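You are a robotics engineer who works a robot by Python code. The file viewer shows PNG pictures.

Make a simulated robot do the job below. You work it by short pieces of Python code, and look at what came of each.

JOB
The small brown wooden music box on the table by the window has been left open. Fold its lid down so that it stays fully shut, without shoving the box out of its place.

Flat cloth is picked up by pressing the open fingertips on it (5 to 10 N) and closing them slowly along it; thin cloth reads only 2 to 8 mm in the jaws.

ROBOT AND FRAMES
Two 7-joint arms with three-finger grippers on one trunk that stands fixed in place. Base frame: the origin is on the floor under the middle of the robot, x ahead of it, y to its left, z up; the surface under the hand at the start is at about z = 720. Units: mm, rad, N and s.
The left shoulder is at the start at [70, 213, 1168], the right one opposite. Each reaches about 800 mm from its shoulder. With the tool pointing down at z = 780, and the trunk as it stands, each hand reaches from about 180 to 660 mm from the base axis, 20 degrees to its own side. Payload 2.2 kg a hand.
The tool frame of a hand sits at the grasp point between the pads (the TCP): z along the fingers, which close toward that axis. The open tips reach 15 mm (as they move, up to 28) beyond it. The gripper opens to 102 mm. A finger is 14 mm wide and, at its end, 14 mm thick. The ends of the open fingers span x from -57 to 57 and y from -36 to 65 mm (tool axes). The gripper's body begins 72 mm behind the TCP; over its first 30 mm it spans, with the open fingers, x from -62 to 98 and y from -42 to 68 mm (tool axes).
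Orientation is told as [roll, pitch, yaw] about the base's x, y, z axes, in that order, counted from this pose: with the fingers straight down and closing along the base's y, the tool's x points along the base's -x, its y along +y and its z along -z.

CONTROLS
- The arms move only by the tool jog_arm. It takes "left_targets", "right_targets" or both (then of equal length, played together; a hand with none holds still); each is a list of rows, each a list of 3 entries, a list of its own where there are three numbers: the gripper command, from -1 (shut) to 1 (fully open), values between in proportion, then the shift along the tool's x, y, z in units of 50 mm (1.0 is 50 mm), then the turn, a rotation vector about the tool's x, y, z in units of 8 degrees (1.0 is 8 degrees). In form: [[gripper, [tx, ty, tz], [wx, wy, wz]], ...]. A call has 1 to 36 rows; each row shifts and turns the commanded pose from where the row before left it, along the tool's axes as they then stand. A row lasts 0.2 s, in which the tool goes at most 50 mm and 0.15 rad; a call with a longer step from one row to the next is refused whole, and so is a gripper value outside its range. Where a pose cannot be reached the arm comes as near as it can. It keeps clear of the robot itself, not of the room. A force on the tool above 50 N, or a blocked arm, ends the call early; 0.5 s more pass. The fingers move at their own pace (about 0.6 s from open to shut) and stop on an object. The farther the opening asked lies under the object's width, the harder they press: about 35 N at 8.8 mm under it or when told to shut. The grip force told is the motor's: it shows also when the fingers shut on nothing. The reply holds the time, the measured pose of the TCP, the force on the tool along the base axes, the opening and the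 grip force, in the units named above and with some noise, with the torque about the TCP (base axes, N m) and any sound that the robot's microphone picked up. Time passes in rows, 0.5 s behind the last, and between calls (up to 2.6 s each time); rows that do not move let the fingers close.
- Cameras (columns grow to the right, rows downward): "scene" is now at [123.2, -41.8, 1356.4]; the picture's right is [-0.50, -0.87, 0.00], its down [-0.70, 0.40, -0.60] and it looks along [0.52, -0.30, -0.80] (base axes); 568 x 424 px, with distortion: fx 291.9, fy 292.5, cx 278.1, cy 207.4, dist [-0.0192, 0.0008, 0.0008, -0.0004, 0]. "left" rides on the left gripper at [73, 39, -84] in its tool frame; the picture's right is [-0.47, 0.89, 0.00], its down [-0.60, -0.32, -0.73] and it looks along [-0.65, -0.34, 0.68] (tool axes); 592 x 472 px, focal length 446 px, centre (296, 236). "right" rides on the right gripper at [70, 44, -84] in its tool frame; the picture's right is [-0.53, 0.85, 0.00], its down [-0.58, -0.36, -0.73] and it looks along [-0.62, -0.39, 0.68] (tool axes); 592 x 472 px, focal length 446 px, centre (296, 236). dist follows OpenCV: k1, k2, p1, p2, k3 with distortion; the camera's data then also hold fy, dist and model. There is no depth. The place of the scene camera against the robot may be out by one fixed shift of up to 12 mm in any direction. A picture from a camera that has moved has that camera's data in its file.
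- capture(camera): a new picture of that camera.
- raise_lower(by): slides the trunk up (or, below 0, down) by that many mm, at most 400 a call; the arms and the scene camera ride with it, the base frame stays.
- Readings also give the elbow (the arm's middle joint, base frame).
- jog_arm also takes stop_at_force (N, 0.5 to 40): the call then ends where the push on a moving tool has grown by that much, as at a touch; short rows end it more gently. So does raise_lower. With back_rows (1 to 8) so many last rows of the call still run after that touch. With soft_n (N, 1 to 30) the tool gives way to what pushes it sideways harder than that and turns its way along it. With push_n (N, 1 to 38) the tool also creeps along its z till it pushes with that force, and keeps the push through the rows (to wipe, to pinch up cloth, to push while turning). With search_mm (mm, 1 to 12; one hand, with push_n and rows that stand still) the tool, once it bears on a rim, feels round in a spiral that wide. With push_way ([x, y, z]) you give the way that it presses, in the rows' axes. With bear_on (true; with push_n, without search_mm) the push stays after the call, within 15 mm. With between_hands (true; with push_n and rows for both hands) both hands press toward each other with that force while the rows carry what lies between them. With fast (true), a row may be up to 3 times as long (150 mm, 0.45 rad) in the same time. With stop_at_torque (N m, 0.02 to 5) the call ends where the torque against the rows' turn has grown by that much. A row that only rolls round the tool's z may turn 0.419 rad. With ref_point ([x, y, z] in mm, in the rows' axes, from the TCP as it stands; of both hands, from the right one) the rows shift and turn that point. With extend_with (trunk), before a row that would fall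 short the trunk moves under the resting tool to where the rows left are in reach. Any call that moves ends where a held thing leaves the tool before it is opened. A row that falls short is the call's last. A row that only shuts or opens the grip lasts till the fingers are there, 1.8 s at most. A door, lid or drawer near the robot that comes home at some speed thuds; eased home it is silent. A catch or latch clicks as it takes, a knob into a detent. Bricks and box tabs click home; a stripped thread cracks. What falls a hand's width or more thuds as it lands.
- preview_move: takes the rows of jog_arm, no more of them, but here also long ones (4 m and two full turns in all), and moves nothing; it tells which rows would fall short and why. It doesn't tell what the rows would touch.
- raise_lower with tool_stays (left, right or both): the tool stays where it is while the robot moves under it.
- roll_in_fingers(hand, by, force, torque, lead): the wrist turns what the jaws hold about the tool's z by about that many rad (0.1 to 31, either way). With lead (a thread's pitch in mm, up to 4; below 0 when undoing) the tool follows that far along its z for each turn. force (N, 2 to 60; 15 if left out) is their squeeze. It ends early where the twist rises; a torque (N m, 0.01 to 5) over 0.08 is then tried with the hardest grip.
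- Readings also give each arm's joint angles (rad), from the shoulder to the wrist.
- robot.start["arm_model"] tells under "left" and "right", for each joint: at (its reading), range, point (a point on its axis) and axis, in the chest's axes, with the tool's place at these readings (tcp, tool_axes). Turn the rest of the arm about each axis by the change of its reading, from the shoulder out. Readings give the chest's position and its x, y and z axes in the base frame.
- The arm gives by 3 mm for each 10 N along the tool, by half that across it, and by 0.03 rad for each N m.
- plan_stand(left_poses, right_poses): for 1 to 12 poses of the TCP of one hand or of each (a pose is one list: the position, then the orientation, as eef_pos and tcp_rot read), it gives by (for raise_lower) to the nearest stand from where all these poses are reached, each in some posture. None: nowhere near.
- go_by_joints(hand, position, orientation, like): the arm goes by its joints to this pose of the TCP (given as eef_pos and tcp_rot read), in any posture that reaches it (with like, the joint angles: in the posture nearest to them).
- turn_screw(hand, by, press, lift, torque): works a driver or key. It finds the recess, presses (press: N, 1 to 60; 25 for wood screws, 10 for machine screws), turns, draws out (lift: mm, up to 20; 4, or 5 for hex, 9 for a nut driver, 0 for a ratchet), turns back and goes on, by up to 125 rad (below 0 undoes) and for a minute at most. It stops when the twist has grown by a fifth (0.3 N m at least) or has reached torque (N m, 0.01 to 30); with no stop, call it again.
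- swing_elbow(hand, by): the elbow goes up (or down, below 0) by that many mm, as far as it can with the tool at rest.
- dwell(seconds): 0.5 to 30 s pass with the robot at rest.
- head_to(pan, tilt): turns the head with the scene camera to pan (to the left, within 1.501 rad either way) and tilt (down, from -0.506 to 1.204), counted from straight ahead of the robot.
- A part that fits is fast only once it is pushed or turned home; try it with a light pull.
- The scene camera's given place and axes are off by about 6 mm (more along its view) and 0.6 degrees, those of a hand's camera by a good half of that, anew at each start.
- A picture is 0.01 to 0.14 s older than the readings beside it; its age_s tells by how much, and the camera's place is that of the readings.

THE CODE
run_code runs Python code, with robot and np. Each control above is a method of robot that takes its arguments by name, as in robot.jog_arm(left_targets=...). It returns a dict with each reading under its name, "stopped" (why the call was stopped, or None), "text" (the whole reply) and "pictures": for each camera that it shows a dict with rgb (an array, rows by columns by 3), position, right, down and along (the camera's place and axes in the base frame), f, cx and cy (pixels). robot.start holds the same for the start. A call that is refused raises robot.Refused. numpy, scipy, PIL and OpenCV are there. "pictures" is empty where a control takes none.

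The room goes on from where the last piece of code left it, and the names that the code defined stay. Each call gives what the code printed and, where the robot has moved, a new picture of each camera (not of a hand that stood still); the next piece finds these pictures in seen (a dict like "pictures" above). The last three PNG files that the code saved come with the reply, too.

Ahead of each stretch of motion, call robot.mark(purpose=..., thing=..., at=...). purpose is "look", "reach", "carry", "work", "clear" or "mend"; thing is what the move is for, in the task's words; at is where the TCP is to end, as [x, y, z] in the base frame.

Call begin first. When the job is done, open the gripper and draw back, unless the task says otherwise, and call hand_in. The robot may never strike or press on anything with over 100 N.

Request:
begin()

```text
The code runs in /workdir/runs/start0.
time: 0.0
left_eef_pos: [450.6, -51.9, 1236.7]
left_tcp_rot: [0.0, 0.0, 0.002]
left_contact_force: [-0.2, -0.2, 0.0]
left_moment: [0.02, -0.02, 0.0]
left_opening: 99.9
left_grasp_force: 0.0
left_joint angles: [2.089, -0.072, -1.335, 0.948, 1.913, -2.011, 1.159]
left_elbow: [327.0, 162.4, 1320.2]
right_eef_pos: [324.5, -383.1, 1120.9]
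right_tcp_rot: [0.0, 0.003, 0.001]
right_contact_force: [-0.1, 0.6, 0.5]
right_moment: [-0.01, -0.02, 0.01]
right_opening: 99.4
right_grasp_force: 0.0
right_joint angles: [0.246, 2.183, -0.061, 2.063, 2.197, -1.48, 0.365]
right_elbow: [55.3, -461.3, 1342.0]
trunk travel left (down, up): [-706.0, 234.0]
chest position: [0.6, 0.8, 1167.4]
chest axes: [[1.0, 0.0, 0.0], [0.0, 1.0, 0.0], [0.0, 0.0, 1.0]]
head pan, tilt: [-0.52, 0.934]
at 0 s; pictures: scene, right, left
```

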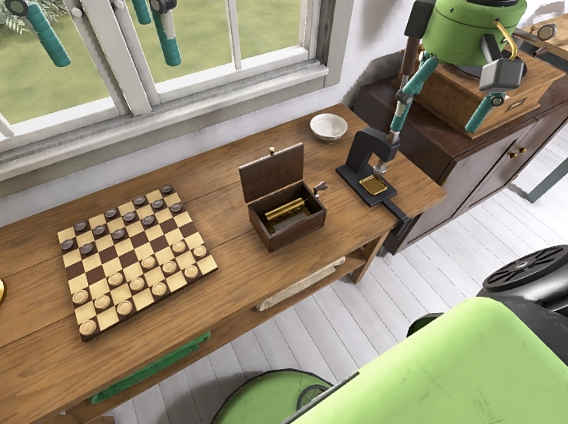

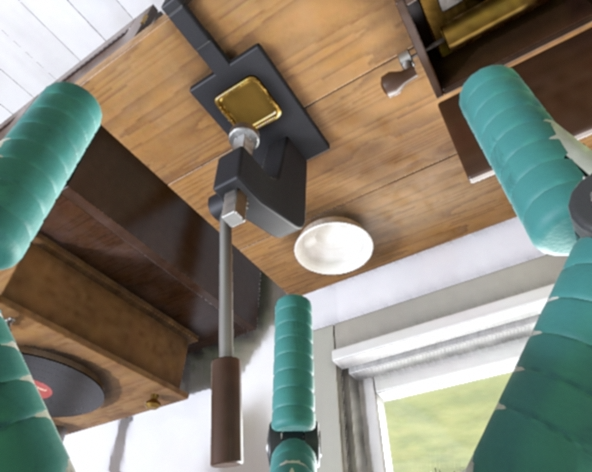

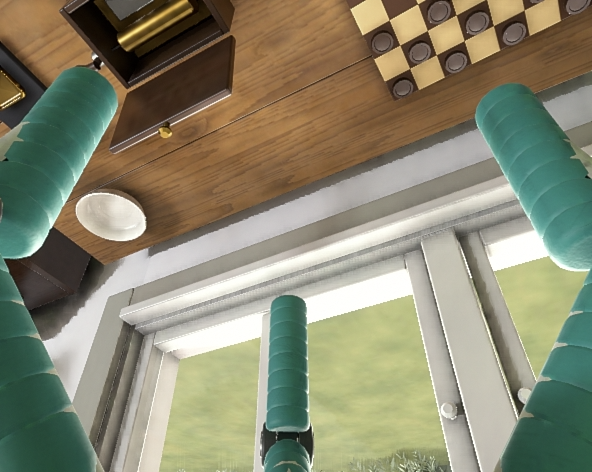

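```python
from PIL import Image
import cv2, json
S=robot.start
print(S.keys())
for k,p in S['pictures'].items():
    print(k,{a:(b if a!='rgb' else b.shape) for a,b in p.items()})
print(S['arm_model'])
def crop(p,box,s,name):
    im=Image.fromarray(p['rgb']).crop(box); im=im.resize((im.width*s,im.height*s),Image.BICUBIC); im.save(name)
P0=S['pictures']
crop(P0['scene'],(220,125,350,265),8,'a.png')
crop(P0['left'],(40,0,280,180),5,'b.png')
crop(P0['right'],(360,0,592,200),5,'c.png')
```

```text
dict_keys(['stopped', 'text', 'time', 'left_eef_pos', 'left_tcp_rot', 'left_contact_force', 'left_moment', 'left_opening', 'left_grasp_force', 'left_joint angles', 'left_elbow', 'right_eef_pos', 'right_tcp_rot', 'right_contact_force', 'right_moment', 'right_opening', 'right_grasp_force', 'right_joint angles', 'right_elbow', 'trunk travel left (down, up)', 'chest position', 'chest axes', 'head pan, tilt', 'pictures', 'arm_model'])
scene {'position': array([ 123.2,  -41.8, 1356.4]), 'right': array([-0.4966, -0.868 ,  0.    ]), 'down': array([-0.6973,  0.399 , -0.5954]), 'along': array([ 0.5168, -0.2957, -0.8034]), 'f': 291.9, 'cx': 278.1, 'cy': 207.4, 'fy': 292.5, 'dist': array([-0.0192,  0.0008,  0.0008, -0.0004,  0.    ]), 'model': 'radial', 'age_s': 0.037, 'rgb': (424, 568, 3)}
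right {'position': array([ 254.6, -338.8, 1205.5]), 'right': array([0.5339, 0.8456, 0.0012]), 'down': array([ 0.5752, -0.3642,  0.7325]), 'along': array([ 0.6197, -0.3904, -0.6809]), 'f': 446.1, 'cx': 296.0, 'cy': 236.0, 'age_s': 0.03, 'rgb': (472, 592, 3)}
left {'position': array([ 377.3,  -13.9, 1320.2]), 'right': array([0.463 , 0.8864, 0.0021]), 'down': array([ 0.6042, -0.3173,  0.7309]), 'along': array([ 0.6485, -0.3372, -0.6825]), 'f': 446.1, 'cx': 296.0, 'cy': 236.0, 'age_s': 0.036, 'rgb': (472, 592, 3)}
{'left': {'at': [2.09003, -0.07086, -1.3357, 0.94771, 1.9134, -2.0101, 1.15942], 'range': [[-1.15192, 2.96706], [-0.40143, 2.56563], [-2.56563, 2.56563], [0.03491, 2.51327], [-2.86234, 2.86234], [-2.00713, 2.00713], [-3.00197, 3.00197]], 'point': [[70.0, 146.2, 0.0], [70.0, 213.3, 0.0], [148.4, 206.9, 44.8], [326.2, 164.1, 154.1], [381.7, 104.8, 200.7], [450.4, -52.1, 281.2], [450.4, -52.1, 226.2]], 'axis': [[0.0, -1.0, 0.0], [-0.4962, 0.0, 0.8682], [-0.866, 0.0708, -0.4949], [0.4682, -0.2323, -0.8525], [-0.363, 0.829, -0.4253], [-0.9161, -0.401, 0.0002], [0.0002, 0.0002, 1.0]], 'slides': [False, False, False, False, False, False, False], 'tcp': [450.3, -52.2, 67.7], 'tool_axes': [[-1.0, -0.0014, 0.0002], [-0.0014, 1.0, -0.0002], [-0.0002, -0.0002, -1.0]]}, 'right': {'at': [0.24662, 2.18358, -0.06056, 2.06246, 2.19754, -1.47986, 0.36512], 'range': [[-1.15192, 2.96706], [-0.40143, 2.56563], [-2.56563, 2.56563], [0.03491, 2.51327], [-2.86234, 2.86234], [-2.00713, 2.00713], [-3.00197, 3.00197]], 'point': [[70.0, -146.2, 0.0], [70.0, -213.3, 0.0], [57.3, -287.3, 50.5], [55.8, -461.0, 173.8], [148.4, -450.5, 182.5], [324.5, -383.2, 165.4], [324.5, -383.2, 110.4]], 'axis': [[0.0, -1.0, 0.0], [-0.9697, 0.0, -0.2442], [-0.1404, -0.818, 0.5577], [-0.1407, 0.5741, 0.8066], [0.9303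, 0.3555, -0.0907], [0.3569, -0.9341, -0.0001], [0.0001, 0.0001, -1.0]], 'slides': [False, False, False, False, False, False, False], 'tcp': [324.5, -383.2, -48.1], 'tool_axes': [[-1.0, 0.0001, -0.0001], [0.0001, 1.0, 0.0001], [0.0001, 0.0001, -1.0]]}}
at 0 s; pictures: a.png, b.png, c.png
```

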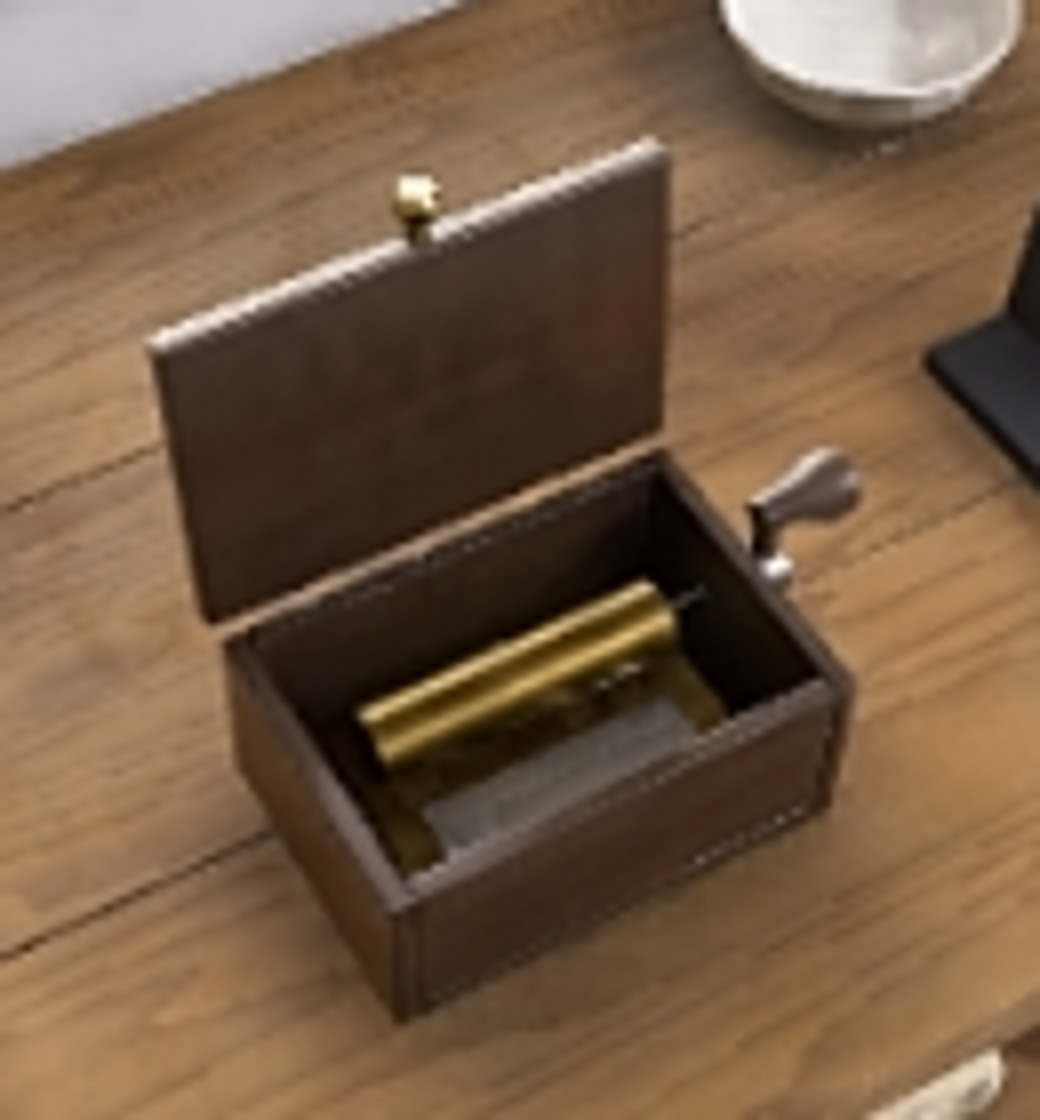

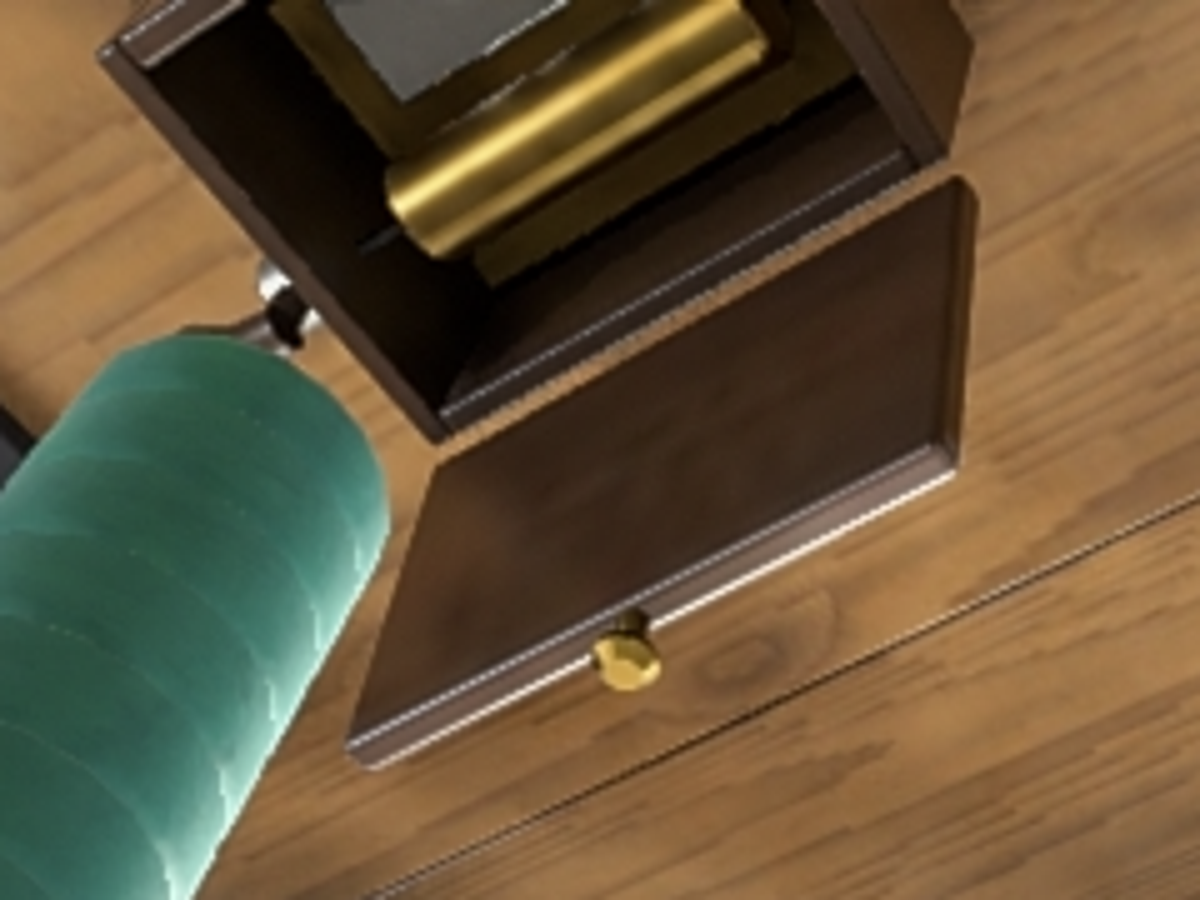

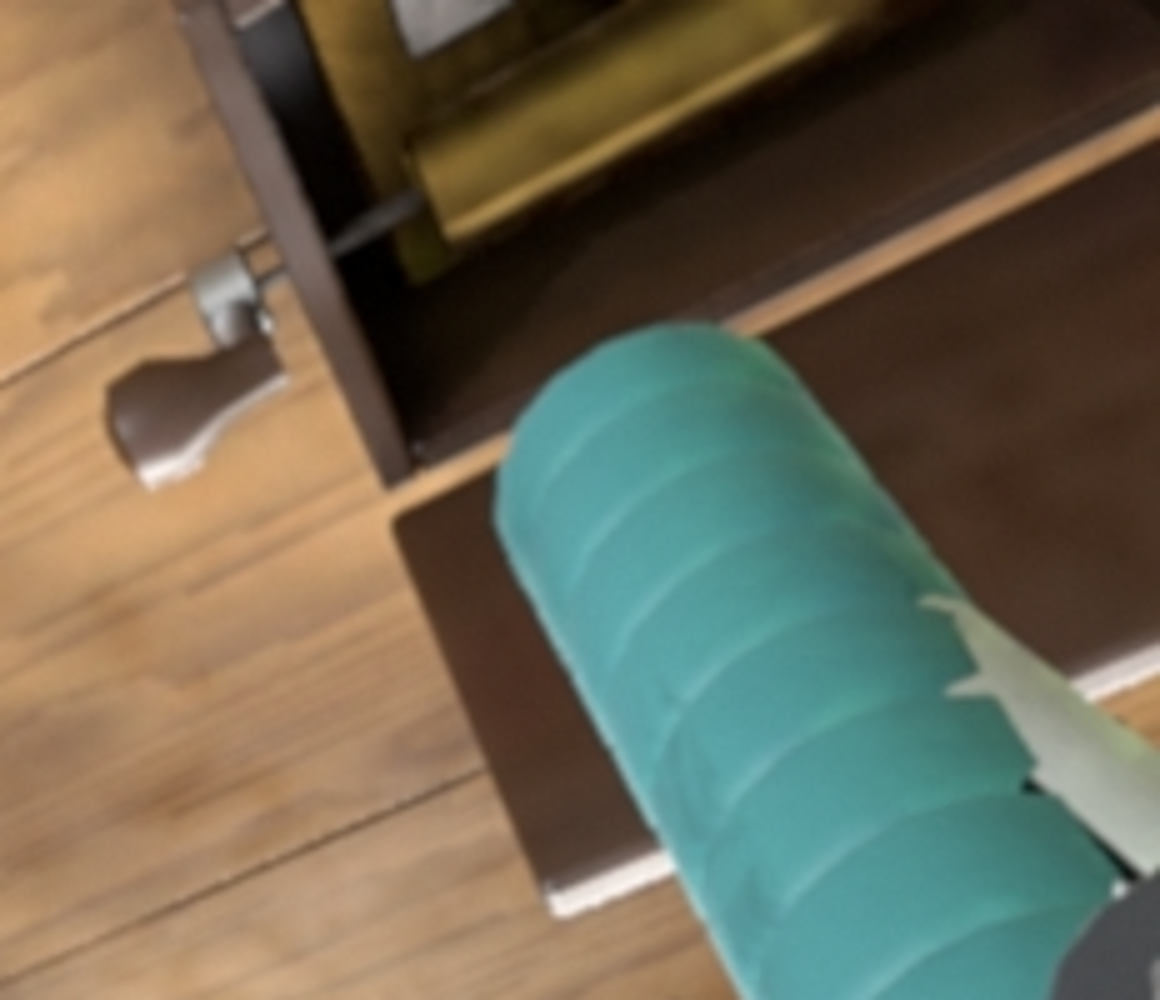

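```python
def ray(p,uv):
    u,v=uv
    if 'dist' in p:
        K=np.array([[p['f'],0,p['cx']],[0,p['fy'],p['cy']],[0,0,1]])
        x,y=cv2.undistortPoints(np.array([[[u,v]]],float),K,p['dist'])[0,0]
    else: x,y=(u-p['cx'])/p['f'],(v-p['cy'])/p['f']
    d=p['along']+x*p['right']+y*p['down']
    return np.array(p['position']),d/np.linalg.norm(d)
def proj(p,X):
    X=np.atleast_2d(X)-p['position']
    c=np.stack([X@p['right'],X@p['down'],X@p['along']],1)
    K=np.array([[p['f'],0,p['cx']],[0,p.get('fy',p['f']),p['cy']],[0,0,1]])
    return cv2.projectPoints(c.astype(float),np.zeros(3),np.zeros(3),K,np.array(p.get('dist',np.zeros(5)),float))[0][:,0]
def tri(rs):
    A=sum(np.eye(3)-np.outer(d,d) for o,d in rs); b=sum((np.eye(3)-np.outer(d,d))@o for o,d in rs)
    X=np.linalg.solve(A,b)
    return X,[np.linalg.norm(np.cross(X-o,d)) for o,d in rs]
def onz(r,z): o,d=r; return o+d*(z-o[2])/d[2]
cr={'scene':(220,125,8),'left':(40,0,5),'right':(360,0,5)}
def px(c,uv,cr=cr):
    x,y,s=cr[c]; return (x+(uv[0]+.5)/s-.5,y+(uv[1]+.5)/s-.5)
F={'knob':{'scene':(416,197),'left':(627,660)},
'lidTL':{'scene':(152,350),'left':(945,445)},
'lidTR':{'scene':(668,150),'left':(346,748),'right':(545,893)},
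'lidBL':{'scene':(210,624),'left':(958,175)},
'lidBR':{'scene':(664,428),'left':(438,466),'right':(392,520)},
'BL':{'scene':(224,642),'left':(947,156)},
'BR':{'scene':(664,447),'left':(437,443),'right':(390,489)},
'FR':{'scene':(855,682),'left':(98,53)},
'BLb':{'scene':(240,775),'left':(973,42)},
'crank':{'scene':(830,482),'right':(160,420)}}
np.set_printoptions(precision=1,suppress=True)
for k,f in F.items():
    X,e=tri([ray(P0[c],px(c,uv)) for c,uv in f.items()]); print(k,X,np.array(e))
for n,uv in {'FLb':(402,1024),'FRb':(830,806),'BLb':(240,775)}.items(): print(n,onz(ray(P0['scene'],px('scene',uv)),720))
# others
for n,f in {'bowl':{'scene':(328.5,125),'left':(111,216),'right':(334,247)},'levertop':{'scene':(415,37),'right':(227,465)},'leverhandlebot':{'scene':(407,77),'right':(226,360)},'ram':{'scene':(386,152),'right':(233,212)}}.items():
    print(n,tri([ray(P0[c],uv) for c,uv in f.items()]))
crop(P0['scene'],(300,0,568,260),4,'a.png')
crop(P0['scene'],(0,0,568,424),2,'b.png')
```

```text
knob [ 558.2 -271.1  907.2] [3.7 3.7]
lidTL [ 552.1 -185.4  896.3] [3.4 3.4]
lidTR [ 547.7 -346.2  901.8] [4.5 3.5 1.5]
lidBL [ 540.2 -186.7  787.6] [2.9 2.9]
lidBR [ 537.4 -346.1  793.1] [5.1 3.9 1.8]
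BL [ 537.8 -189.3  779.3] [3.1 3.1]
BR [ 533.5 -344.2  788.7] [5.  3.7 1.7]
FR [ 427.6 -349.3  780.1] [3.2 3.2]
BLb [ 537.8 -189.2  706.8] [2.3 2.3]
crank [ 481.5 -375.   809.6] [1.5 1.5]
FLb [ 424.  -190.7  720. ]
FRb [ 424.1 -349.3  720. ]
BLb [ 530.1 -188.4  720. ]
bowl (array([ 715.7, -563. ,  755.9]), [np.float64(5.652743521606568), np.float64(3.7890373148661958), np.float64(1.9418974223234398)])
levertop (array([ 484.3, -534. , 1121. ]), [np.float64(0.38168785825802304), np.float64(0.38168785825763146)])
leverhandlebot (array([ 469.6, -531.6, 1055.1]), [np.float64(2.629828340002825), np.float64(2.6298283400029834)])
ram (array([ 501.6, -586.6,  827.5]), [np.float64(18.290053898497707), np.float64(18.2900538984977)])
at 0 s; pictures: a.png, b.png
```

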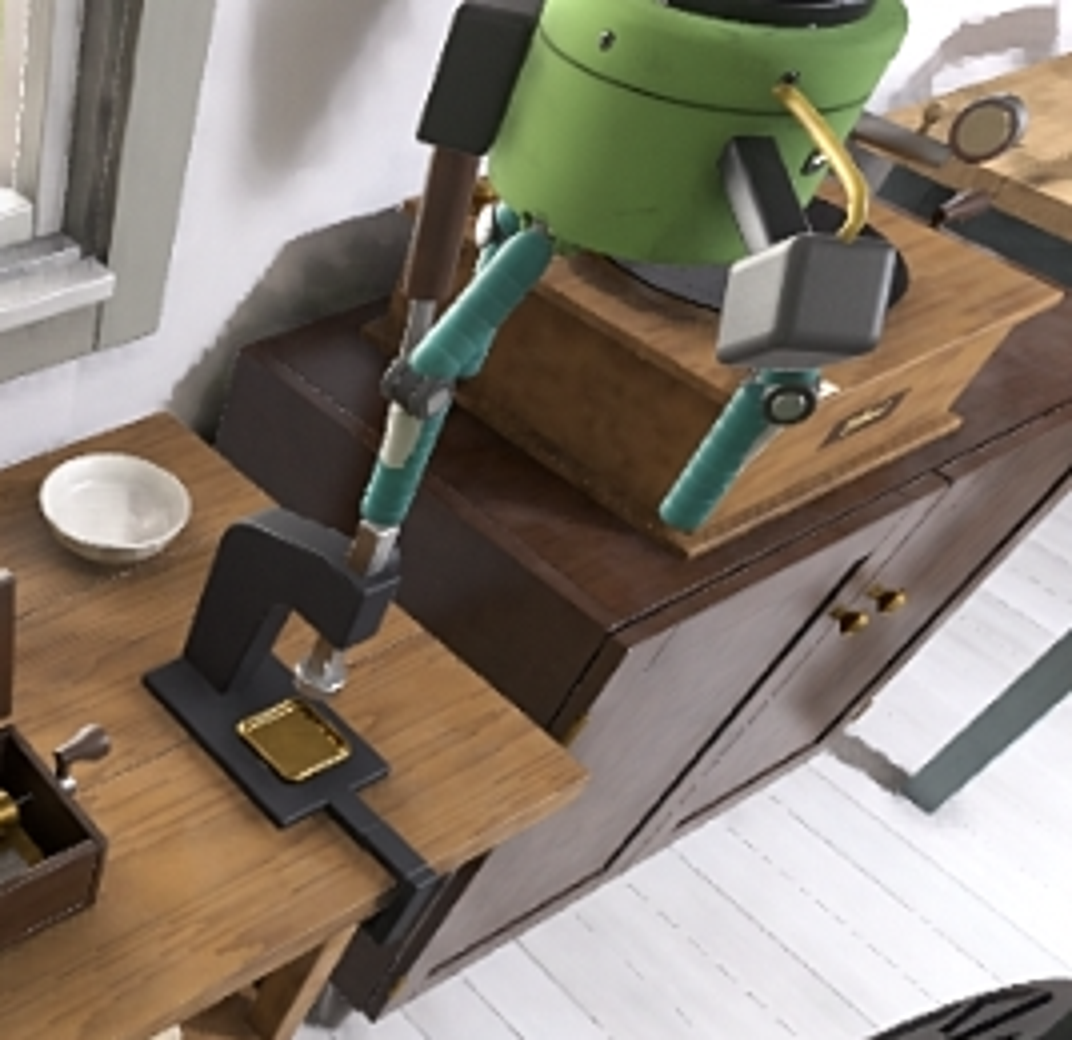

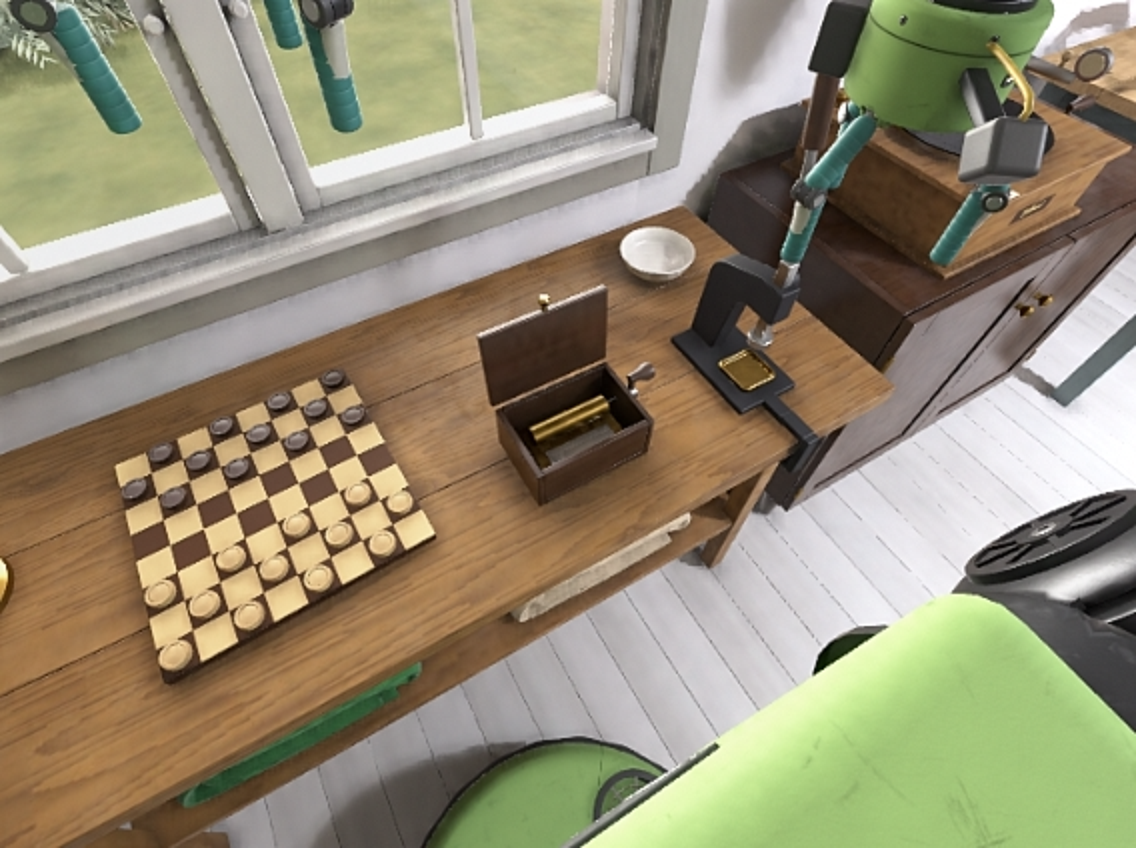

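```python
from scipy.optimize import least_squares
from scipy.spatial.transform import Rotation as Rot
# params: bx,by (back edge middle), yaw, D, W, ztop, ztab, lid base offset (dx,dz), lid angle, thickness, knob offset
def model(q):
    bx,by,yaw,D,W,zt,z0,dx,dz,a,t,k=q
    ex=np.array([np.cos(yaw),np.sin(yaw),0]); ey=np.array([-np.sin(yaw),np.cos(yaw),0]); ez=np.array([0,0,1.])
    B=np.array([bx,by,zt]); u=-np.cos(a)*ex+np.sin(a)*ez; n=np.sin(a)*ex+np.cos(a)*ez
    M={}
    for s,sg in (('L',1),('R',-1)):
        y=sg*W/2*ey
        M['B'+s]=B+y; M['F'+s]=B+y-D*ex
        M['B'+s+'b']=M['B'+s]+(z0-zt)*ez; M['F'+s+'b']=M['F'+s]+(z0-zt)*ez
        M['lidB'+s]=B+y+dx*ex+dz*ez; M['lidT'+s]=M['lidB'+s]+D*u
        M['lidB'+s+'o']=M['lidB'+s]+t*n; M['lidT'+s+'o']=M['lidT'+s]+t*n
    M['knob']=B+dx*ex+dz*ez+(D+k)*u+t/2*n
    return M
def adj(p,c):
    R=Rot.from_rotvec(c[3:]).as_matrix(); o=dict(p); o['position']=p['position']+c[:3]
    for a in ('right','down','along'): o[a]=R@p[a]
    return o
F2={k:v for k,v in F.items() if k!='crank'}
F2['lidTL']={'scene':(152,350),'left':(945,445)}
F2.update({'FL':{'scene':(396,912)},'FLb':{'scene':(402,1024)},'FRb':{'scene':(830,806)},
 'lidTLo':{'left':(958,472)},'lidTRo':{'left':(368,772),'right':(555,917),'scene':(655,136)},'lidBLo':{'left':(978,198)}})
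obs=[(c,k,px(c,uv)) for k,f in F2.items() for c,uv in f.items()]
cams=['scene','left','right']
def res(x):
    M=model(x[:12]); r=[]
    C={c:adj(P0[c],x[12+6*i:18+6*i]) for i,c in enumerate(cams)}
    for c,k,uv in obs: r+=list((proj(C[c],M[k])[0]-uv)/0.5)
    for i,c in enumerate(cams):
        s=1 if c=='scene' else .55
        r+=list(x[12+6*i:15+6*i]/(5*s if c!='scene' else 7))+list(x[15+6*i:18+6*i]/(0.008*s))
    r.append((x[6]-720)/4)
    return np.array(r)
x0=np.r_[535,-268,0,108,158,785,720,3,6,1.7,8,11,np.zeros(18)]
sol=least_squares(res,x0,x_scale='jac')
np.set_printoptions(precision=3,suppress=True)
print(sol.x[:12],np.sqrt(np.diag(np.linalg.inv(sol.jac.T@sol.jac)))[:12],sol.x[12:].reshape(3,6),sol.cost,sep='\n')
Q=sol.x[:12]; M=model(Q); print(M['knob'],np.degrees(Q[9]))
R0=np.diag([-1.,1,-1])
def Rof(rpy): return Rot.from_euler('xyz',rpy).as_matrix()@R0
def rpyof(R): return Rot.from_matrix(R@R0.T).as_euler('xyz')
def Rhand(tilt,yaw=0): return Rot.from_euler('z',yaw).as_matrix()@Rot.from_euler('y',-np.radians(tilt)).as_matrix()@Rof([0,0,-np.pi/6])
print(Rhand(45), Rhand(45)@np.array([.866,-.5,0]))
print(robot.plan_stand(right_poses=[[550,-269,960,*rpyof(Rhand(0))],[550,-269,910,*rpyof(Rhand(0))],[440,-269,890,*rpyof(Rhand(25))],[395,-269,805,*rpyof(Rhand(48))]]))
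```

```text
[ 536.047 -263.572   -0.004  108.869  160.786  785.858  717.813    3.011
    6.617    1.668    6.878   14.634]
[3.098 2.328 0.004 0.879 1.154 3.259 3.508 0.485 0.796 0.005 0.391 0.796]
[[ 2.201  4.877 -2.313  0.003 -0.003 -0.002]
 [-0.09  -2.531  1.627  0.004 -0.002 -0.001]
 [-0.249  1.778 -0.236 -0.005  0.001  0.003]]
34.37331386709589
[ 554.524 -263.637  915.054] 95.59602139622784
[[-0.612  0.354  0.707]
 [ 0.5    0.866  0.   ]
 [-0.612  0.354 -0.707]] [-0.707 -0.    -0.707]
{'stopped': None, 'text': 'by: 0.0', 'by': 0.0, 'pictures': {}}
at 0 s; pictures: scene
```

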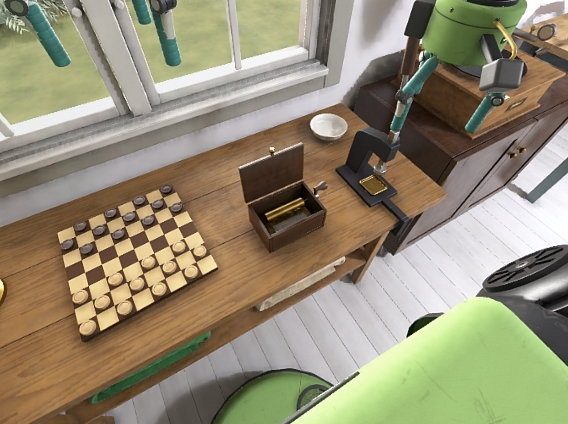

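```python
def rows_for(p,R,poses,g):
    rows=[]
    for i,(q,Rq) in enumerate(poses):
        gi=g[i] if hasattr(g,'__len__') else g
        rows.append([float(gi),list(map(float,R.T@(q-p)/50)),list(map(float,np.degrees(Rot.from_matrix(R.T@Rq).as_rotvec())/8))])
        p,R=q,Rq
    return rows
def line(p,R,q,Rq,n,ease=True):
    w=Rot.from_matrix(R.T@Rq).as_rotvec(); out=[]
    for i in range(1,n+1):
        s=i/n
        if ease: s=s*s*(3-2*s)
        out.append((p+(q-p)*s,R@Rot.from_rotvec(w*s).as_matrix()))
    return out
gof=lambda w:w/51-1
p0=np.array(S['right_eef_pos']); Rs=Rof(S['right_tcp_rot'])
pre=np.array([555,-264,975.])
app=line(p0,Rs,pre,Rhand(0),11)
H=np.array([540.3,-264,788])
arc=[]
for a in np.linspace(96,0,13):
    t=48*(96-a)/96; R=Rhand(t); ar=np.radians(a)
    k=H+128*np.array([-np.cos(ar),0,np.sin(ar)])
    arc.append((k-R[:,2]*(3+t/4),R))
r=robot.preview_move(right_targets=rows_for(p0,Rs,app+arc,gof(42)))
print(r['text'])
```

```text
right hand would fall short: row 23, 24 (row 23: joint 1, 7 at its end (1 is at the shoulder); short by 16.0 mm and 0.07 rad; another posture of the arm reaches the last pose; with extend_with the robot looks for a place from which the rows are in reach)
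at 0 s; pictures: scene
```

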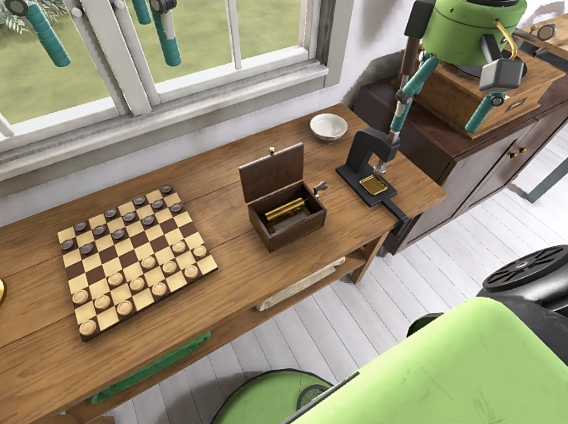

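```python
def fk(hand,q,chest=np.array([0.6,0.8,1168])):
    m=S['arm_model'][hand]; R=np.eye(3); t=np.zeros(3); pts=[]
    for i in range(7):
        p=np.array(m['point'][i]); a=np.array(m['axis'][i]); a=a/np.linalg.norm(a)
        pts.append(R@p+t+chest)
        Ri=Rot.from_rotvec(a*(q[i]-m['at'][i])).as_matrix()
        t=t+R@(p-Ri@p); R=R@Ri
    return R@np.array(m['tcp'])+t+chest,R@np.array(m['tool_axes']).T,pts
def Rh(tilt,spin=-30,lean=0): return Rot.from_euler('y',-tilt,degrees=True).as_matrix()@Rot.from_euler('x',lean,degrees=True).as_matrix()@Rof([0,0,np.radians(spin)])
def mk(hand,spin,T,lean=0):
    p0=np.array(S[hand+'_eef_pos']); Rs=Rof(S[hand+'_tcp_rot'])
    P=line(p0,Rs,pre,Rh(0,spin),20,ease=False)
    for a in np.linspace(96,0,13):
        s=(96-a)/96; t=T*s; R=Rh(t,spin,lean*s); ar=np.radians(a)
        k=H+128*np.array([-np.cos(ar),0,np.sin(ar)])
        P.append((k-R[:,2]*(13),R))
    return p0,Rs,P
for hand in ('right','left'):
  for spin in (-30,90,-150):
    for T in (40,48):
        a,b,P=mk(hand,spin,T)
        r=robot.preview_move(**{hand+'_targets':rows_for(a,b,P,gof(42))})
        print(hand,spin,T,r['text'])
def track(hand,P,q):
    q=np.array(q); rg=np.array(S['arm_model'][hand]['range']); out=[]
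    q=np.clip(q,rg[:,0]+1e-3,rg[:,1]-1e-3)
    for p,R in P:
        f=lambda x:np.r_[fk(hand,x)[0]-p,300*Rot.from_matrix(fk(hand,x)[1].T@R).as_rotvec(),3*(x-q)]
        q=least_squares(f,q,bounds=(rg[:,0],rg[:,1])).x; out.append(q)
    return out
a,b,P=mk('right',-30,48)
for q in track('right',P,S['right_joint angles'])[::2]: print(q,fk('right',q)[2][3].round(),fk('right',q)[2][5].round())
```

```text
right -30 40 right hand would fall short: row 32, 33 (row 32: joint 1, 7 at its end (1 is at the shoulder); short by 4.0 mm and 0.017 rad; another posture of the arm reaches the last pose; with extend_with the robot looks for a place from which the rows are in reach)
right -30 48 right hand would fall short: row 32, 33 (row 32: joint 1, 7 at its end (1 is at the shoulder); short by 17.0 mm and 0.07 rad; another posture of the arm reaches the last pose; with extend_with the robot looks for a place from which the rows are in reach)
right 90 40 right hand would fall short: row 33 (row 33: joint 1, 2 at its end (1 is at the shoulder); short by 21.0 mm and 0.07 rad; another posture of the arm reaches the last pose; with extend_with the robot looks for a place from which the rows are in reach)
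right 90 48 right hand would fall short: row 32, 33 (row 32: joint 1, 2 at its end (1 is at the shoulder); short by 16.0 mm and 0.052 rad; another posture of the arm reaches the last pose; with extend_with the robot looks for a place from which the rows are in reach)
right -150 40 right hand would fall short: row 20, 22, 23, 24, 25, 26, 27, 28, 29, 30, 31, 32, 33 (row 20: joint 2, 7 at its end (1 is at the shoulder); short by 8.0 mm and 0.07 rad; another posture of the arm reaches the last pose; with extend_with the robot looks for a place from which the rows are in reach)
right -150 48 right hand would fall short: row 20, 22, 23, 24, 25, 26, 27, 28, 29, 30, 31, 32, 33 (row 20: joint 2, 7 at its end (1 is at the shoulder); short by 8.0 mm and 0.07 rad; another posture of the arm reaches the last pose; with extend_with the robot looks for a place from which the rows are in reach)
left -30 40 left hand would fall short: row 8, 9, 10, 11, 12, 13, 14, 15, 16, 17, 18, 19, 20, 30, 31, 32, 33 (row 8: the arm would meet the robot's body; short by 7.0 mm and 0.017 rad; no clear posture reaches the last pose from here; it does with the tool turned by [-0.349, 0.262, -0.297] rad about the base axes; with extend_with the robot looks for a place from which the rows are in reach)
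left -30 48 left hand would fall short: row 8, 9, 10, 11, 12, 13, 14, 15, 16, 17, 18, 19, 20, 29, 30, 31, 32, 33 (row 8: the arm would meet the robot's body; short by 7.0 mm and 0.017 rad; no clear posture reaches the last pose from here; it does with the tool turned by [-0.297, 0.262, -0.332] rad about the base axes; with extend_with the robot looks for a place from which the rows are in reach)
left 90 40 left hand would fall short: row 8, 9, 10, 11, 12, 13, 14, 15, 16, 17, 18, 19, 20 (row 8: the arm would meet the robot's body; short by 8.0 mm and 0.035 rad; no clear posture reaches the last pose from here; with extend_with the robot looks for a place from which the rows are in reach)
left 90 48 left hand would fall short: row 8, 9, 10, 11, 12, 13, 14, 15, 16, 17, 18, 19, 20 (row 8: the arm would meet the robot's body; short by 8.0 mm and 0.035 rad; no clear posture reaches the last pose from here; with extend_with the robot looks for a place from which the rows are in reach)
left -150 40 left hand would fall short: row 8, 9, 10, 11, 12, 13, 14, 15, 16, 17, 18, 19, 20, 22, 23, 24, 25, 26, 27, 28, 29, 30, 31, 32, 33 (row 8: the arm would meet the robot's body; short by 6.0 mm and 0.035 rad; no clear posture reaches the last pose from here; it does with the tool turned by [-0.384, 0.14, -0.332] rad about the base axes; with extend_with the robot looks for a place from which the rows are in reach)
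left -150 48 left hand would fall short: row 8, 9, 10, 11, 12, 13, 14, 15, 16, 17, 18, 19, 20, 22, 23, 24, 25, 26, 27, 28, 29, 30, 31, 32, 33 (row 8: the arm would meet the robot's body; short by 6.0 mm and 0.035 rad; no clear posture reaches the last pose from here; it does with the tool turned by [-0.332, 0.14, -0.384] rad about the base axes; with extend_with the robot looks for a place from which the rows are in reach)
[ 0.169  2.196 -0.02   2.049  2.2   -1.443  0.4  ] [  69. -457. 1346.] [ 337. -377. 1327.]
[ 0.017  2.232  0.056  2.021  2.206 -1.359  0.471] [  96. -450. 1355.] [ 360. -365. 1313.]
[-0.127  2.278  0.123  1.983  2.219 -1.281  0.535] [ 124. -439. 1361.] [ 383. -353. 1298.]
[-0.26   2.331  0.182  1.934  2.238 -1.21   0.594] [ 152. -427. 1365.] [ 406. -341. 1283.]
[-0.382  2.388  0.233  1.876  2.261 -1.151  0.647] [ 180. -414. 1366.] [ 429. -330. 1269.]
[-0.495  2.446  0.277  1.807  2.289 -1.103  0.695] [ 207. -400. 1363.] [ 452. -318. 1254.]
[-0.601  2.505  0.316  1.728  2.319 -1.067  0.739] [ 233. -385. 1357.] [ 475. -306. 1240.]
[-0.701  2.563  0.352  1.638  2.351 -1.044  0.777] [ 258. -369. 1348.] [ 498. -294. 1225.]
[-0.828  2.566  0.467  1.537  2.295 -1.08   0.864] [ 279. -366. 1325.] [ 521. -282. 1210.]
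[-0.968  2.566  0.613  1.422  2.213 -1.137  0.95 ] [ 300. -363. 1297.] [ 544. -270. 1196.]
[-1.138  2.566  0.697  1.365  2.113 -1.086  1.013] [ 319. -361. 1258.] [ 554. -264. 1142.]
[-0.978  2.45   0.584  1.73   1.887 -0.874  1.269] [ 285. -393. 1284.] [ 487. -264. 1138.]
[-0.88   2.36   0.472  2.018  1.509 -0.733  1.621] [ 259. -416. 1291.] [ 422. -264. 1121.]
[-0.931  2.206  0.47   2.234  1.002 -0.792  1.984] [ 238. -448. 1261.] [ 363. -264. 1090.]
[-1.113  2.073  0.504  2.362  0.533 -0.917  2.228] [ 223. -470. 1215.] [ 312. -264. 1048.]
[-1.152  2.404  0.161  2.383 -0.034 -1.017  2.932] [ 289. -412. 1234.] [ 272. -264.  997.]
[-1.152  2.34   0.06   2.368 -0.257 -1.032  3.002] [ 275. -428. 1228.] [ 257. -290.  985.]
at 0 s; pictures: scene
```

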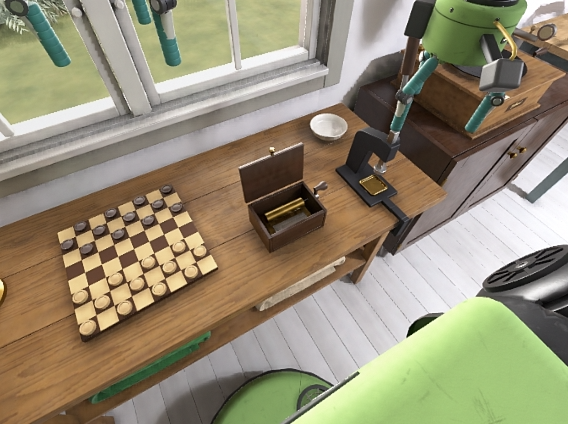

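```python
for d in (60,100,130):
  for T in (45,55):
    P=line(p0,Rs,pre+[0,0,d],Rh(0),11)
    for a in np.linspace(96,0,13):
        s=(96-a)/96; R=Rh(T*s); ar=np.radians(a)
        P.append((H+[0,0,d]+128*np.array([-np.cos(ar),0,np.sin(ar)])-R[:,2]*17,R))
    P.append((P[-1][0]-R[:,2]*40,R));P.append((P[-1][0]+[0,0,50],R))
    print(d,T,robot.preview_move(right_targets=rows_for(p0,Rs,P,gof(42)))['text'])
    qs=track('right',P,S['right_joint angles'])
    print(qs[11],qs[-3],qs[-1],fk('right',qs[-3])[2][3].round())
```

```text
60 45 right hand would fall short: row 25, 26 (row 25: joint 1, 4 at its end (1 is at the shoulder); short by 31.0 mm and 0.0 rad; the last pose is in reach with the trunk moved by 100.0 mm; with extend_with the robot looks for a place from which the rows are in reach)
[-1.019  2.557  0.723  1.36   2.159 -1.218  0.992] [-1.152  2.181  0.236  2.481 -0.074 -1.118  2.72 ] [-0.667  2.263 -0.046  2.513  0.07  -0.805  2.741] [ 245. -456. 1215.]
60 55 right hand would fall short: row 21, 22, 23, 25, 26 (row 21: joint 4 at its end (1 is at the shoulder); short by 10.0 mm and 0.035 rad; the last pose is in reach with the trunk moved by 100.0 mm; with extend_with the robot looks for a place from which the rows are in reach)
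[-1.019  2.557  0.723  1.36   2.159 -1.218  0.992] [-1.152  2.335  0.05   2.488 -0.343 -1.287  3.002] [-1.006  2.242 -0.07   2.513 -0.46  -1.215  2.985] [ 274. -429. 1227.]
100 45 right hand would fall short: row 22, 23, 24, 25 (row 22: joint 4 at its end (1 is at the shoulder); short by 19.0 mm and 0.07 rad; the last pose is in reach with the trunk moved by 150.0 mm; with extend_with the robot looks for a place from which the rows are in reach)
[-0.975  2.545  0.785  1.33   2.158 -1.327  0.987] [-1.114  1.916  0.437  2.513  0.151 -1.047  2.334] [-0.358  2.108 -0.029  2.513  0.594 -0.711  2.227] [ 184. -492. 1195.]
100 55 right hand would fall short: row 20, 21, 22, 23, 24, 25 (row 20: joint 4 at its end (1 is at the shoulder); short by 3.0 mm and 0.017 rad; the last pose is in reach with the trunk moved by 150.0 mm; with extend_with the robot looks for a place from which the rows are in reach)
[-0.975  2.545  0.785  1.33   2.158 -1.327  0.987] [-1.152  2.128  0.192  2.513 -0.295 -1.237  2.76 ] [-0.601  2.195 -0.238  2.513 -0.356 -0.88   2.929] [ 232. -466. 1209.]
130 45 right hand would fall short: row 21, 22, 23, 24, 25 (row 21: joint 4 at its end (1 is at the shoulder); short by 4.0 mm and 0.017 rad; the last pose is in reach with the trunk moved by -200.0 mm; with extend_with the robot looks for a place from which the rows are in reach)
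[-0.961  2.535  0.86   1.293  2.138 -1.423  0.988] [-0.975  1.859  0.455  2.513  0.346 -1.002  2.177] [-0.24   1.789  0.186  2.513  1.016 -0.996  1.736] [ 166. -498. 1201.]
130 55 right hand would fall short: row 20, 21, 22, 23, 24, 25 (row 20: joint 4 at its end (1 is at the shoulder); short by 4.0 mm and 0.017 rad; the last pose is in reach with the trunk moved by 150.0 mm; with extend_with the robot looks for a place from which the rows are in reach)
[-0.961  2.535  0.86   1.293  2.138 -1.423  0.988] [-1.152  1.853  0.399  2.513 -0.152 -1.07   2.427] [-0.877  1.407  0.685  2.513  0.662 -0.9    1.555] [ 168. -499. 1182.]
at 0 s; pictures: scene
```

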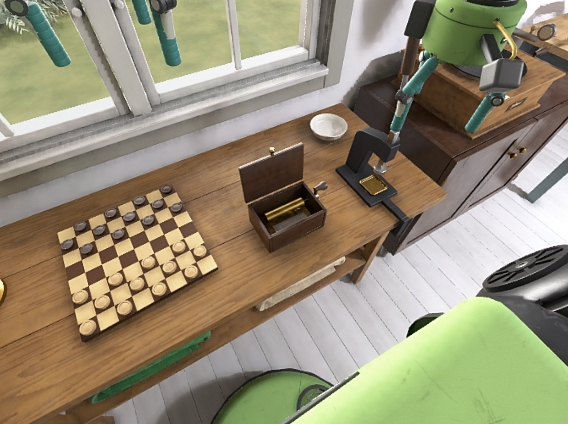

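```python
rg=np.array(S['arm_model']['right']['range'])
def ik_ez(p,R,ez,q):
    f=lambda x:np.r_[fk('right',x)[0]-p,300*Rot.from_matrix(fk('right',x)[1].T@R).as_rotvec(),0.3*(fk('right',x)[2][3][2]-ez),0.5*(x-q)]
    return least_squares(f,q,bounds=(rg[:,0],rg[:,1])).x
q=track('right',line(p0,Rs,pre,Rh(5),11),S['right_joint angles'])[-1]
def arcP(T,T0=5):
    P=[]
    for a in np.linspace(96,0,13):
        s=(96-a)/96; R=Rh(T0+(T-T0)*s); ar=np.radians(a)
        P.append((H+128*np.array([-np.cos(ar),0,np.sin(ar)])-R[:,2]*17,R))
    P.append((P[-1][0]-R[:,2]*30,R));P.append((P[-1][0]+[0,0,50],R))
    return P
fam={}
for ez in range(1280,1000,-20):
    q=ik_ez(pre,Rh(5),ez,q); fam[ez]=q
    if ez%40==0:
        qs=track('right',arcP(48),q)
        print(ez,q,fk('right',q)[2][3].round(),'\n    end',qs[-3],fk('right',qs[-3])[2][3].round(),qs[-1])
```

```text
1280 [-1.03   2.497  0.743  1.47   2.031 -1.108  1.086] [ 298. -378. 1280.] 
    end [-1.152  2.338  0.056  2.379 -0.262 -1.045  3.002] [ 275. -428. 1227.] [-1.149  2.362  0.059  2.513 -0.252 -1.249  2.993]
1240 [-1.152  2.413  0.969  1.471  1.869 -1.233  1.141] [ 297. -396. 1251.] 
    end [-1.152  2.338  0.056  2.379 -0.262 -1.045  3.002] [ 275. -428. 1227.] [-1.149  2.362  0.059  2.513 -0.252 -1.249  2.993]
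1200 [-1.152  2.408  0.971  1.477  1.865 -1.232  1.143] [ 296. -397. 1251.] 
    end [-1.152  2.338  0.056  2.379 -0.262 -1.045  3.002] [ 275. -428. 1227.] [-1.149  2.362  0.059  2.513 -0.252 -1.249  2.993]
1160 [-1.152  2.402  0.973  1.483  1.861 -1.232  1.145] [ 295. -398. 1250.] 
    end [-1.152  2.338  0.056  2.379 -0.262 -1.045  3.002] [ 275. -428. 1227.] [-1.149  2.362  0.059  2.513 -0.252 -1.249  2.993]
1120 [-1.152  2.397  0.975  1.489  1.857 -1.231  1.147] [ 294. -399. 1250.] 
    end [-1.152  2.338  0.056  2.379 -0.262 -1.045  3.002] [ 275. -428. 1227.] [-1.149  2.362  0.059  2.513 -0.252 -1.249  2.993]
1080 [-1.152  2.391  0.978  1.495  1.853 -1.23   1.149] [ 293. -401. 1250.] 
    end [-1.152  2.338  0.056  2.379 -0.262 -1.045  3.002] [ 275. -428. 1227.] [-1.149  2.362  0.059  2.513 -0.252 -1.249  2.993]
1040 [-1.152  2.386  0.98   1.501  1.849 -1.229  1.151] [ 293. -402. 1249.] 
    end [-1.152  2.338  0.056  2.379 -0.262 -1.045  3.002] [ 275. -428. 1227.] [-1.149  2.362  0.059  2.513 -0.252 -1.249  2.993]
at 0 s; pictures: none, as the robot has not moved
```

```python
for T in (42,48):
  for Y in (10,15,20,30):
    P=line(p0,Rs,pre,Rhand(0),11)
    for a in np.linspace(96,0,13):
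        s=(96-a)/96; R=Rhand(T*s,np.radians(Y)*s**2); ar=np.radians(a)
        P.append((H+128*np.array([-np.cos(ar),0,np.sin(ar)])-R[:,2]*17,R))
    P.append((P[-1][0]-R[:,2]*30,R));P.append((P[-1][0]+[0,0,45],Rhand(T-8,np.radians(Y))));P.append((P[-1][0]+[0,0,45],Rhand(T-16,np.radians(Y))))
    print(T,Y,robot.preview_move(right_targets=rows_for(p0,Rs,P,gof(42)))['text'])
    qs=track('right',P,S['right_joint angles'])
    print('   ',qs[-4],qs[-3],fk('right',qs[-4])[2][3].round())
```

```text
42 10 right hand would fall short: row 24 (row 24: joint 1, 7 at its end (1 is at the shoulder); short by 17.0 mm and 0.052 rad; another posture of the arm reaches the last pose; with extend_with the robot looks for a place from which the rows are in reach)
    [-1.152  2.394  0.018  2.315 -0.345 -0.892  3.002] [-1.152  2.346 -0.001  2.399 -0.362 -0.989  2.946] [ 285. -417. 1232.]
42 15 right hand would fall short: row 24 (row 24: joint 1 at its end (1 is at the shoulder); short by 14.0 mm and 0.052 rad; another posture of the arm reaches the last pose; with extend_with the robot looks for a place from which the rows are in reach)
    [-1.152  2.362  0.002  2.286 -0.441 -0.833  2.979] [-1.123  2.333 -0.049  2.37  -0.465 -0.913  2.946] [ 278. -424. 1229.]
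42 20 right hand would fall short: row 24 (row 24: joint 1, 7 at its end (1 is at the shoulder); short by 9.0 mm and 0.035 rad; another posture of the arm reaches the last pose; with extend_with the robot looks for a place from which the rows are in reach)
    [-1.152  2.309  0.005  2.253 -0.526 -0.757  2.933] [-1.079  2.277 -0.079  2.337 -0.553 -0.801  2.907] [ 268. -435. 1224.]
42 30 every row is in reach
    [-1.152  2.19   0.042  2.176 -0.688 -0.563  2.849] [-0.989  2.15  -0.108  2.258 -0.725 -0.55   2.842] [ 243. -457. 1213.]
48 10 right hand would fall short: row 23, 24 (row 23: joint 1, 7 at its end (1 is at the shoulder); short by 9.0 mm and 0.035 rad; the last pose is in reach with the trunk moved by 50.0 mm; with extend_with the robot looks for a place from which the rows are in reach)
    [-1.152  2.287  0.     2.325 -0.474 -0.937  2.977] [-1.152  2.157 -0.     2.401 -0.492 -0.986  2.839] [ 263. -440. 1222.]
48 15 right hand would fall short: row 23, 24 (row 23: joint 1 at its end (1 is at the shoulder); short by 6.0 mm and 0.017 rad; the last pose is in reach with the trunk moved by 50.0 mm; with extend_with the robot looks for a place from which the rows are in reach)
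    [-1.152  2.225 -0.     2.293 -0.566 -0.857  2.93 ] [-1.152  2.099 -0.001  2.362 -0.575 -0.896  2.791] [ 250. -452. 1216.]
48 20 right hand would fall short: row 24 (row 24: joint 1 at its end (1 is at the shoulder); short by 21.0 mm and 0.087 rad; another posture of the arm reaches the last pose; with extend_with the robot looks for a place from which the rows are in reach)
    [-1.152  2.182  0.     2.256 -0.661 -0.777  2.911] [-1.152  2.084 -0.014  2.317 -0.671 -0.821  2.803] [ 240. -459. 1212.]
48 30 right hand would fall short: row 24 (row 24: joint 1, 7 at its end (1 is at the shoulder); short by 11.0 mm and 0.052 rad; another posture of the arm reaches the last pose; with extend_with the robot looks for a place from which the rows are in reach)
    [-1.152  2.132  0.004  2.171 -0.888 -0.622  2.96 ] [-1.056  2.088 -0.111  2.23  -0.934 -0.642  2.945] [ 229. -468. 1207.]
at 0 s; pictures: scene
```

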